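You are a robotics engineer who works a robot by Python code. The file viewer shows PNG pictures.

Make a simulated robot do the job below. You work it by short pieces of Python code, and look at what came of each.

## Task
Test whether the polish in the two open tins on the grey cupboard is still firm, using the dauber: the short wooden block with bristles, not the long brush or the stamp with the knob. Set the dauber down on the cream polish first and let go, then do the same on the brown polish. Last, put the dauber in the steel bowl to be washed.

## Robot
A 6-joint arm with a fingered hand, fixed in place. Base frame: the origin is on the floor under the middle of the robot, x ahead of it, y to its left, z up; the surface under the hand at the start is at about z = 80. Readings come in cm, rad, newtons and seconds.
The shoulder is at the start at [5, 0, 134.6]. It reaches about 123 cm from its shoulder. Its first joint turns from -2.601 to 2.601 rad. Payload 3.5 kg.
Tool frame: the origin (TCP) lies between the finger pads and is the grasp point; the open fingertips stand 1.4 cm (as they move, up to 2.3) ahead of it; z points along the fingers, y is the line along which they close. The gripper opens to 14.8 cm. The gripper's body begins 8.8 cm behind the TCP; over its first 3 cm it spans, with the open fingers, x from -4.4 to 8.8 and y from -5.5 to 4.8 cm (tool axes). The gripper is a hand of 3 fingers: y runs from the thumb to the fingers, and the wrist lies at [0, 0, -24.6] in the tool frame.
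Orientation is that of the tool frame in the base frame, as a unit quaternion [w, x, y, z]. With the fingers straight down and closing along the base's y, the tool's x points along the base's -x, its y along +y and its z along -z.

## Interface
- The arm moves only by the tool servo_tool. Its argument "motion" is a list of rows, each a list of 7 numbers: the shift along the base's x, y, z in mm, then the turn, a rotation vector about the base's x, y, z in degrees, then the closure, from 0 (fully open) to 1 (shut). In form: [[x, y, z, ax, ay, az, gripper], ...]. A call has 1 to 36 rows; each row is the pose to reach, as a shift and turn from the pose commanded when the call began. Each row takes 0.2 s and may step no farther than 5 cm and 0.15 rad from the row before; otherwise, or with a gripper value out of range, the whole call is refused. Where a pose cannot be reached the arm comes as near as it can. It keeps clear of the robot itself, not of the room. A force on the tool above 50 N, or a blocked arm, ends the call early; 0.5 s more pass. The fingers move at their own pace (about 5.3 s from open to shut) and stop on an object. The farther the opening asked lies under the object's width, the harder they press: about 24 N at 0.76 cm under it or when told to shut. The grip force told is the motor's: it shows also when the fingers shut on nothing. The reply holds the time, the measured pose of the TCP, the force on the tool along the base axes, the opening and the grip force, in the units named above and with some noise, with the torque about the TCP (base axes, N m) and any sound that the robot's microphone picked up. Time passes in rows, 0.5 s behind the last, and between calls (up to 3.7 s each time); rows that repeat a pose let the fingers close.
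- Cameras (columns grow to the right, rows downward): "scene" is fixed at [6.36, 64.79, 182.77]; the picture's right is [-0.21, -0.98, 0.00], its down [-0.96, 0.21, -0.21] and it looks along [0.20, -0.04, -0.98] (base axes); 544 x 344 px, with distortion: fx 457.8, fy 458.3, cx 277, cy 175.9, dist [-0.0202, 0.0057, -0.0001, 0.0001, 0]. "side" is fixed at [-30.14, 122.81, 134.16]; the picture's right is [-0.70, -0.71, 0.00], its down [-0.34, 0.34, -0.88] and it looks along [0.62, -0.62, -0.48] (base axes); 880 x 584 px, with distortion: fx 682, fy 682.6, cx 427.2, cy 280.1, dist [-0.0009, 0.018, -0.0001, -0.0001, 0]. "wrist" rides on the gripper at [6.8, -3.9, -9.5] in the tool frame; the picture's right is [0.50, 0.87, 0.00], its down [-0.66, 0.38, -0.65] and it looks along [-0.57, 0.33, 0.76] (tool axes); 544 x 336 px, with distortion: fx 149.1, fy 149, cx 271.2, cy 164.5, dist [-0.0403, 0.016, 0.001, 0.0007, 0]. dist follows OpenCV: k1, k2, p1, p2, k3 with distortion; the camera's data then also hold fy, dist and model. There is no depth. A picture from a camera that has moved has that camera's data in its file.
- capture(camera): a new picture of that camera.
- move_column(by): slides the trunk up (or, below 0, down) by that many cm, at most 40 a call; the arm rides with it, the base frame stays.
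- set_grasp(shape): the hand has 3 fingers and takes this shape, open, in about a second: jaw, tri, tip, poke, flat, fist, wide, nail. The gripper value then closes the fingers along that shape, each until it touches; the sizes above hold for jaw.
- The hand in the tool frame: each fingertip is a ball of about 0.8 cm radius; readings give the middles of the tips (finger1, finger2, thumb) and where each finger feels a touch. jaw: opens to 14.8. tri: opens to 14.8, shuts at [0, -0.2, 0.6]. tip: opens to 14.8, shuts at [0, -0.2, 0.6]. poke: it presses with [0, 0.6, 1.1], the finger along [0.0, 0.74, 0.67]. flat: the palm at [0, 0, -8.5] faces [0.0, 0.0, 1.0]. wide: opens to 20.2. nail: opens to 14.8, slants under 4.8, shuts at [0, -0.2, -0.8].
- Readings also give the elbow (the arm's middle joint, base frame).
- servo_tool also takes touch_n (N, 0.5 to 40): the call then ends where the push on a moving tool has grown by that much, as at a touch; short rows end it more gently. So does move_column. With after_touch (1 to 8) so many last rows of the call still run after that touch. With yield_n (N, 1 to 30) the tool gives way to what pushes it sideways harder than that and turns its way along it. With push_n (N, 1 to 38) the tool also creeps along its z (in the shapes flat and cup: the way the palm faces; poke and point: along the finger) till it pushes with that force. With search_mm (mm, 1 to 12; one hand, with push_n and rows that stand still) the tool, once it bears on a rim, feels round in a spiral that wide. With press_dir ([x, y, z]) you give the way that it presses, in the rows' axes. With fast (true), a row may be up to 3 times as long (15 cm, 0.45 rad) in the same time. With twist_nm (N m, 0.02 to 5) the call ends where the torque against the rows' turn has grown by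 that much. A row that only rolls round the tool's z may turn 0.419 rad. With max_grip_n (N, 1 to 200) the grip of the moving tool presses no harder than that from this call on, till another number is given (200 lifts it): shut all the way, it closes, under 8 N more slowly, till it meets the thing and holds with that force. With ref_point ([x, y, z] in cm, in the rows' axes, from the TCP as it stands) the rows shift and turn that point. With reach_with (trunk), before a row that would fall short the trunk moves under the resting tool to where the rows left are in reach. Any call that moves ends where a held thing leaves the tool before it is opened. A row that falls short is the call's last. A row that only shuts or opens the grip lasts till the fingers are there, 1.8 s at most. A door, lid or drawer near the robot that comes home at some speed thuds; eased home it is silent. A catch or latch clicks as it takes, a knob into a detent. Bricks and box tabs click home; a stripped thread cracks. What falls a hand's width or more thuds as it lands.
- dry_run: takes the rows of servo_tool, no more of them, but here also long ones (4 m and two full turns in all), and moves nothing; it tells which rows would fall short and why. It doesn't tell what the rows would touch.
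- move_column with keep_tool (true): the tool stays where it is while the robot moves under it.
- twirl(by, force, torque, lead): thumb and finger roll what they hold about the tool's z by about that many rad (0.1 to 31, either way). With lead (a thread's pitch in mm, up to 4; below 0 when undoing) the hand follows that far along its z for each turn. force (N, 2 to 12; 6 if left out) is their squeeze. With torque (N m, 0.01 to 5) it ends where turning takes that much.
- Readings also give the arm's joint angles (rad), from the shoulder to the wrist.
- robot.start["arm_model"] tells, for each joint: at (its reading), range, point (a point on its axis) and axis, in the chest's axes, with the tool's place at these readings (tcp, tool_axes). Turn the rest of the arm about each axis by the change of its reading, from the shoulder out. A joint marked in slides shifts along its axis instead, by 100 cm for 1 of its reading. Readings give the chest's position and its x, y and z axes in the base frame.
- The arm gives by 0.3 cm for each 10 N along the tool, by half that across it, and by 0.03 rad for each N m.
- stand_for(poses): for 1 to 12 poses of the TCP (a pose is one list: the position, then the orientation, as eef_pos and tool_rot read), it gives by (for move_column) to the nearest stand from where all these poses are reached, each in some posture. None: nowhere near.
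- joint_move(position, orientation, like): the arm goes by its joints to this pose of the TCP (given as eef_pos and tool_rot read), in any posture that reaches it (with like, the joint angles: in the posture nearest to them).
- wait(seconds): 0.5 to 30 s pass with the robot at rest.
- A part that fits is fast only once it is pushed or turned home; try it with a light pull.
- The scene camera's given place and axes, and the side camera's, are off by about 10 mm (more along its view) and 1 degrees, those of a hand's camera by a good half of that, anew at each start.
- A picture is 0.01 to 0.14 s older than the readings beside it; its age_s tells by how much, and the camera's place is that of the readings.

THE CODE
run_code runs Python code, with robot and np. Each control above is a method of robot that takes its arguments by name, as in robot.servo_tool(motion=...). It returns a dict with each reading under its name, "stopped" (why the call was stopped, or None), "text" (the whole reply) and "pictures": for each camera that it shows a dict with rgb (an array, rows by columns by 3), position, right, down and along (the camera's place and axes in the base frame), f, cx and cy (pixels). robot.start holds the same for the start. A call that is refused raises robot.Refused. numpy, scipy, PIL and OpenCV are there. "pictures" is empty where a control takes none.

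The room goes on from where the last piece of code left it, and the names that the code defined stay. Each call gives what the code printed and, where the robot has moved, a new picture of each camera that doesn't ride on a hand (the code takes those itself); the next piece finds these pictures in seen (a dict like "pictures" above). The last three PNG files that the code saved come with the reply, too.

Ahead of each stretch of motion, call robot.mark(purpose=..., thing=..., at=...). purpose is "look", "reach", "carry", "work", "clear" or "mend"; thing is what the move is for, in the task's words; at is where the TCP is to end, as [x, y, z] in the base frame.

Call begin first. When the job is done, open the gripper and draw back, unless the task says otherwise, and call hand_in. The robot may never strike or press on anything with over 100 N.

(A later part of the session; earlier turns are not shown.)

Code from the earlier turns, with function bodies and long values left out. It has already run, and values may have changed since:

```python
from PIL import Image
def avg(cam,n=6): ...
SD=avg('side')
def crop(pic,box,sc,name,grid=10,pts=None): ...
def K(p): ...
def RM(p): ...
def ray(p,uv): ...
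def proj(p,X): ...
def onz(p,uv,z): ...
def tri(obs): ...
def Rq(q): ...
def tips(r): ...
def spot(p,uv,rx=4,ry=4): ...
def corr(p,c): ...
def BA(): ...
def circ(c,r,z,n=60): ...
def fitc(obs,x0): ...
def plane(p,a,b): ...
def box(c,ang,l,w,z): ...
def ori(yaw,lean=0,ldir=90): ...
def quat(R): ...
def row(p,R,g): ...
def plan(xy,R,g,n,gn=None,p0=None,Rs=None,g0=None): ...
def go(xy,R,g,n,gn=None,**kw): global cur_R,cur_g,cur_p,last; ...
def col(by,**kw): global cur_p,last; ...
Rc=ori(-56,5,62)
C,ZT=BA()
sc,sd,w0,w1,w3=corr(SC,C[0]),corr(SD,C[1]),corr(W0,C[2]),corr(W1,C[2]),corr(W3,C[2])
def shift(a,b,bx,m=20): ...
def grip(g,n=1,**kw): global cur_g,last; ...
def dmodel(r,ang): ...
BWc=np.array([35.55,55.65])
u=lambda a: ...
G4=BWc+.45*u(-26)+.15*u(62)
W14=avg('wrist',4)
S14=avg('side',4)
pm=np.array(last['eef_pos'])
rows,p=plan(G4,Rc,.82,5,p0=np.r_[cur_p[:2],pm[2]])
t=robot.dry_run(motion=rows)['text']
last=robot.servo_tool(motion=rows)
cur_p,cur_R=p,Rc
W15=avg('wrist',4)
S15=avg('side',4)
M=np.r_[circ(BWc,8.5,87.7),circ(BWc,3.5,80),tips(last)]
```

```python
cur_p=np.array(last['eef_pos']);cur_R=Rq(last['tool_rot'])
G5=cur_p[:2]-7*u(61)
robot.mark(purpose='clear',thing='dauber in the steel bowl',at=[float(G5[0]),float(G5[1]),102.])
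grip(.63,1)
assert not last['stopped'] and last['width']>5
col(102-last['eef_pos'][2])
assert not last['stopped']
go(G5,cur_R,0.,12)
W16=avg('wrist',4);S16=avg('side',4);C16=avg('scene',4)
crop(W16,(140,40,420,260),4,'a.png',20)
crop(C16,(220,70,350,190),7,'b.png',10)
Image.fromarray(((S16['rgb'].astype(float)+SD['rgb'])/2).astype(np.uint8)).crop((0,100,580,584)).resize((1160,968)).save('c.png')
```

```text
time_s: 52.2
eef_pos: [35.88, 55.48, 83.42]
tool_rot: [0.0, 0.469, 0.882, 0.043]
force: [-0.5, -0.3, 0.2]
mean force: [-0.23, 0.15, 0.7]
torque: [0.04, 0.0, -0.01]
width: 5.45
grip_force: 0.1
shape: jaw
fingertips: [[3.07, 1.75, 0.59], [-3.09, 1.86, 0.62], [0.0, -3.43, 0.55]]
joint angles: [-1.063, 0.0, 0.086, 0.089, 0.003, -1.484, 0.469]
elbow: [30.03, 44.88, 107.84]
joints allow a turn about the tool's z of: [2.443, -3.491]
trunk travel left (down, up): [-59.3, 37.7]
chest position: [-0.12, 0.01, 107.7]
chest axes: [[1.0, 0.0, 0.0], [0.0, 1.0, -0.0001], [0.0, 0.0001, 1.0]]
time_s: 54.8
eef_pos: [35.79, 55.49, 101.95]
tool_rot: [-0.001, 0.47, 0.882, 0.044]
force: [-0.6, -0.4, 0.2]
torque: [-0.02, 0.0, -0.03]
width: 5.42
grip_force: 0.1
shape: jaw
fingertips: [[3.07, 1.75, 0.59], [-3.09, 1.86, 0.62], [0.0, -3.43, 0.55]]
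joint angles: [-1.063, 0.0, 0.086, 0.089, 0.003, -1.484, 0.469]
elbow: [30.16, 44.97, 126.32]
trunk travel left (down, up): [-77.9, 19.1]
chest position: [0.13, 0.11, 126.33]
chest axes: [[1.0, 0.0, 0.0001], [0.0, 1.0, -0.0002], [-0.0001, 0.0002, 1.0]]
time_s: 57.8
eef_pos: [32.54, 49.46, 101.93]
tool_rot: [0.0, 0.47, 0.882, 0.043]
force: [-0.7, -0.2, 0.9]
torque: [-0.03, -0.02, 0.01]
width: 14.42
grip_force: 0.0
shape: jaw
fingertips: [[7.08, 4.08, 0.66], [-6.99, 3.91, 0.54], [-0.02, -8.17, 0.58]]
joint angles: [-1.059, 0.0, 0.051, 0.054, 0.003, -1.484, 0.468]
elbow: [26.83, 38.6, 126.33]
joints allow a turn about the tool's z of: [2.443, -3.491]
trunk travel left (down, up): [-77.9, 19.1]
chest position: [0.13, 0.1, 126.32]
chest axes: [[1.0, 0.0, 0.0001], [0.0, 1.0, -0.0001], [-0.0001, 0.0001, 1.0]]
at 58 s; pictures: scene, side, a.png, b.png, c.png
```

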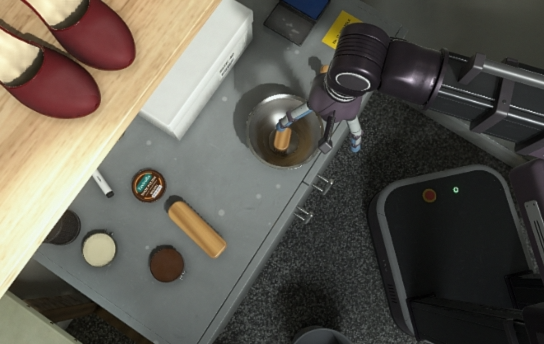

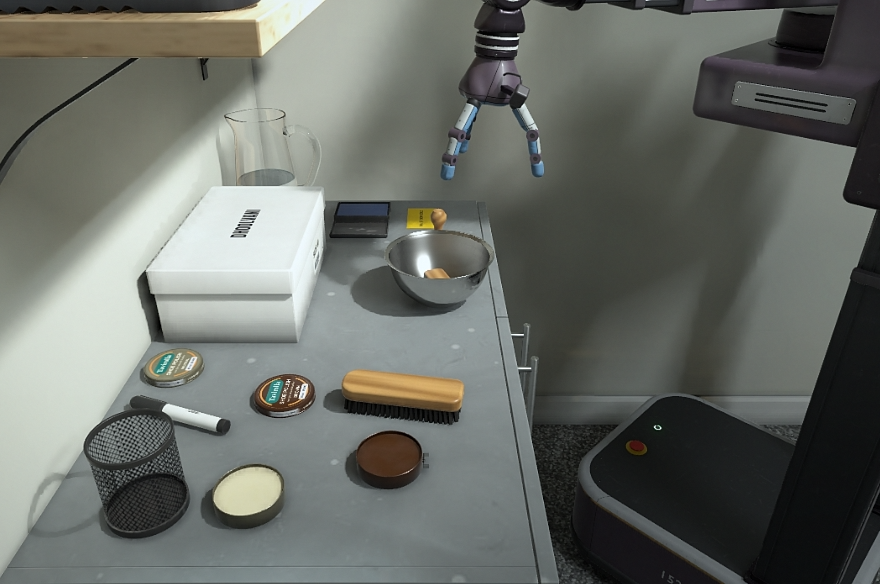

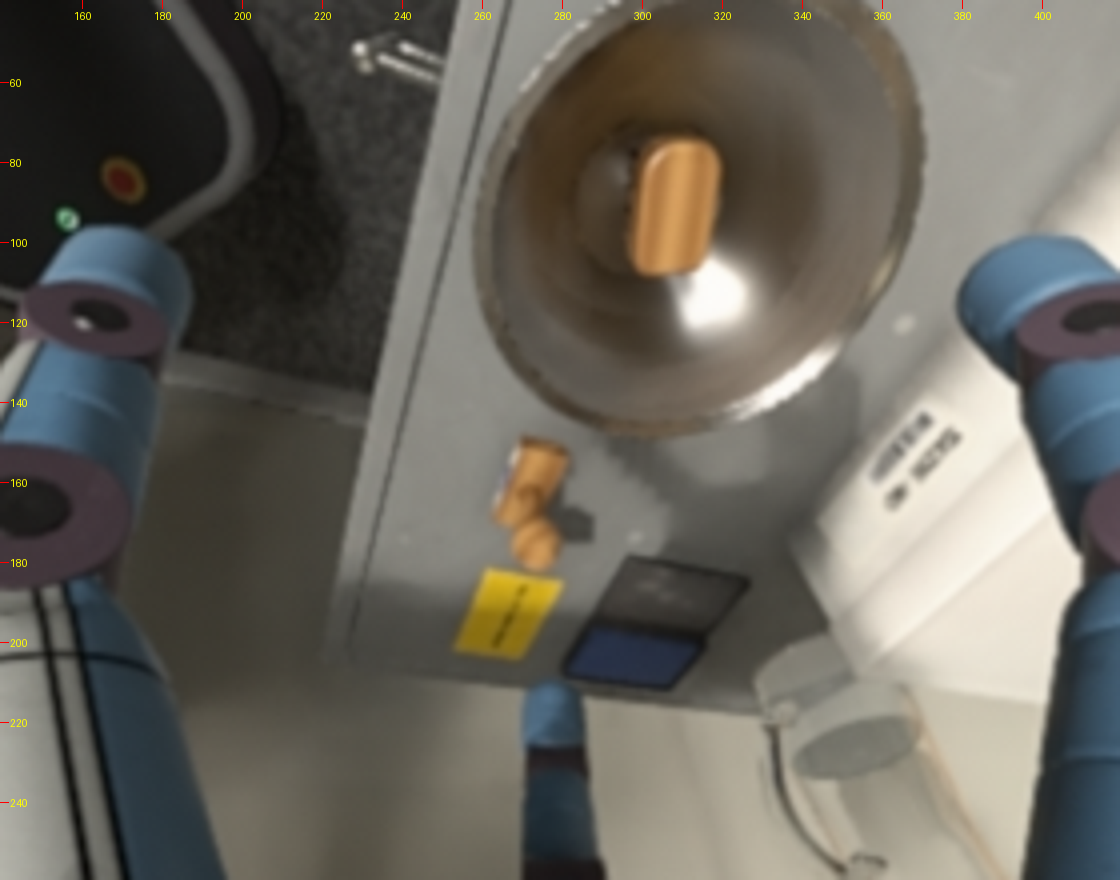

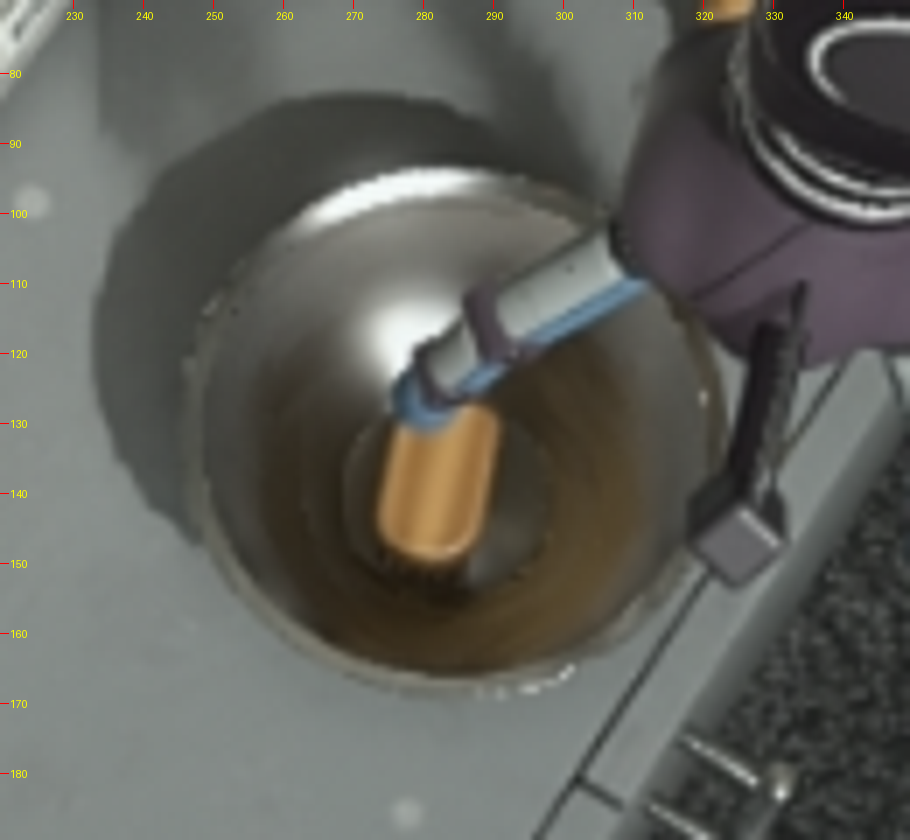

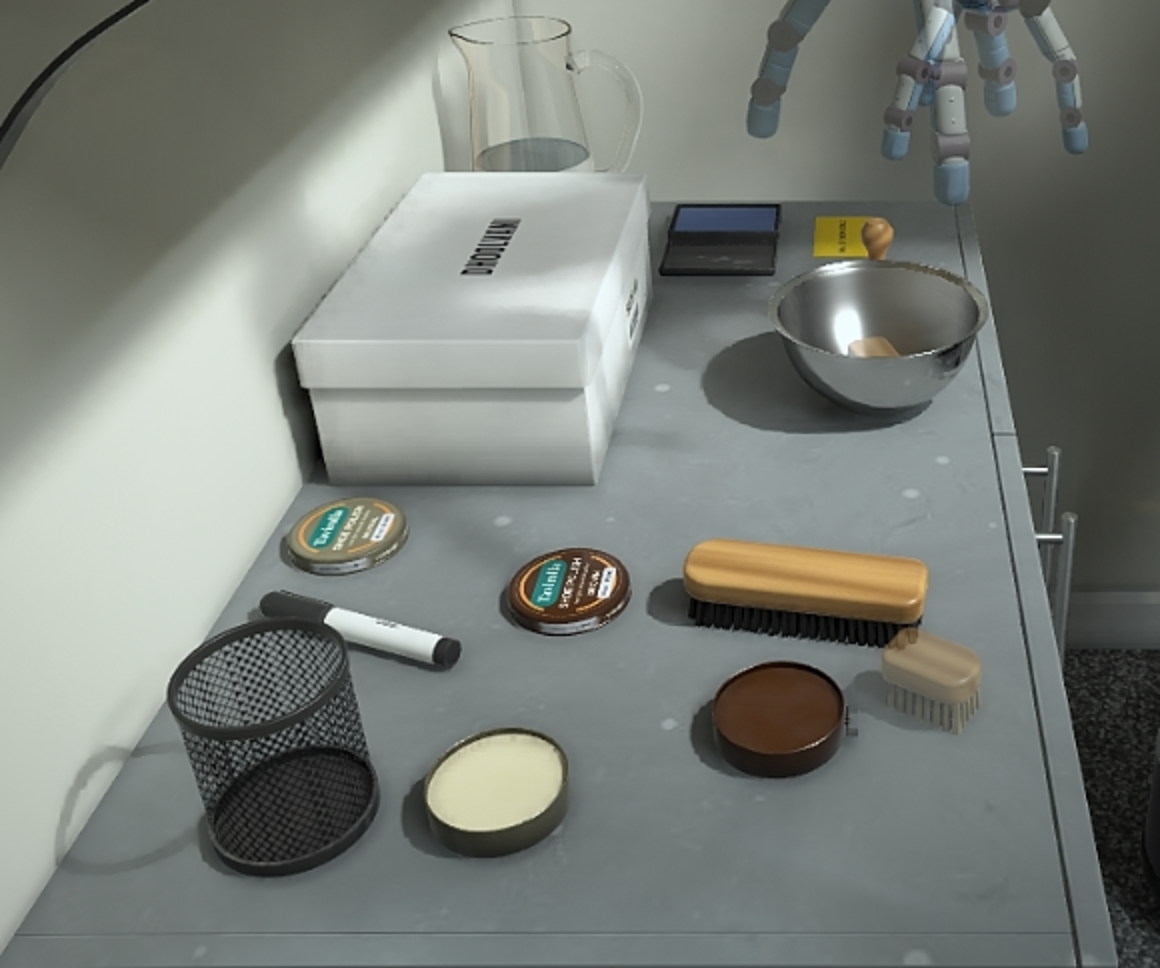

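Request:
hand_in()

```text
Handed in.
```

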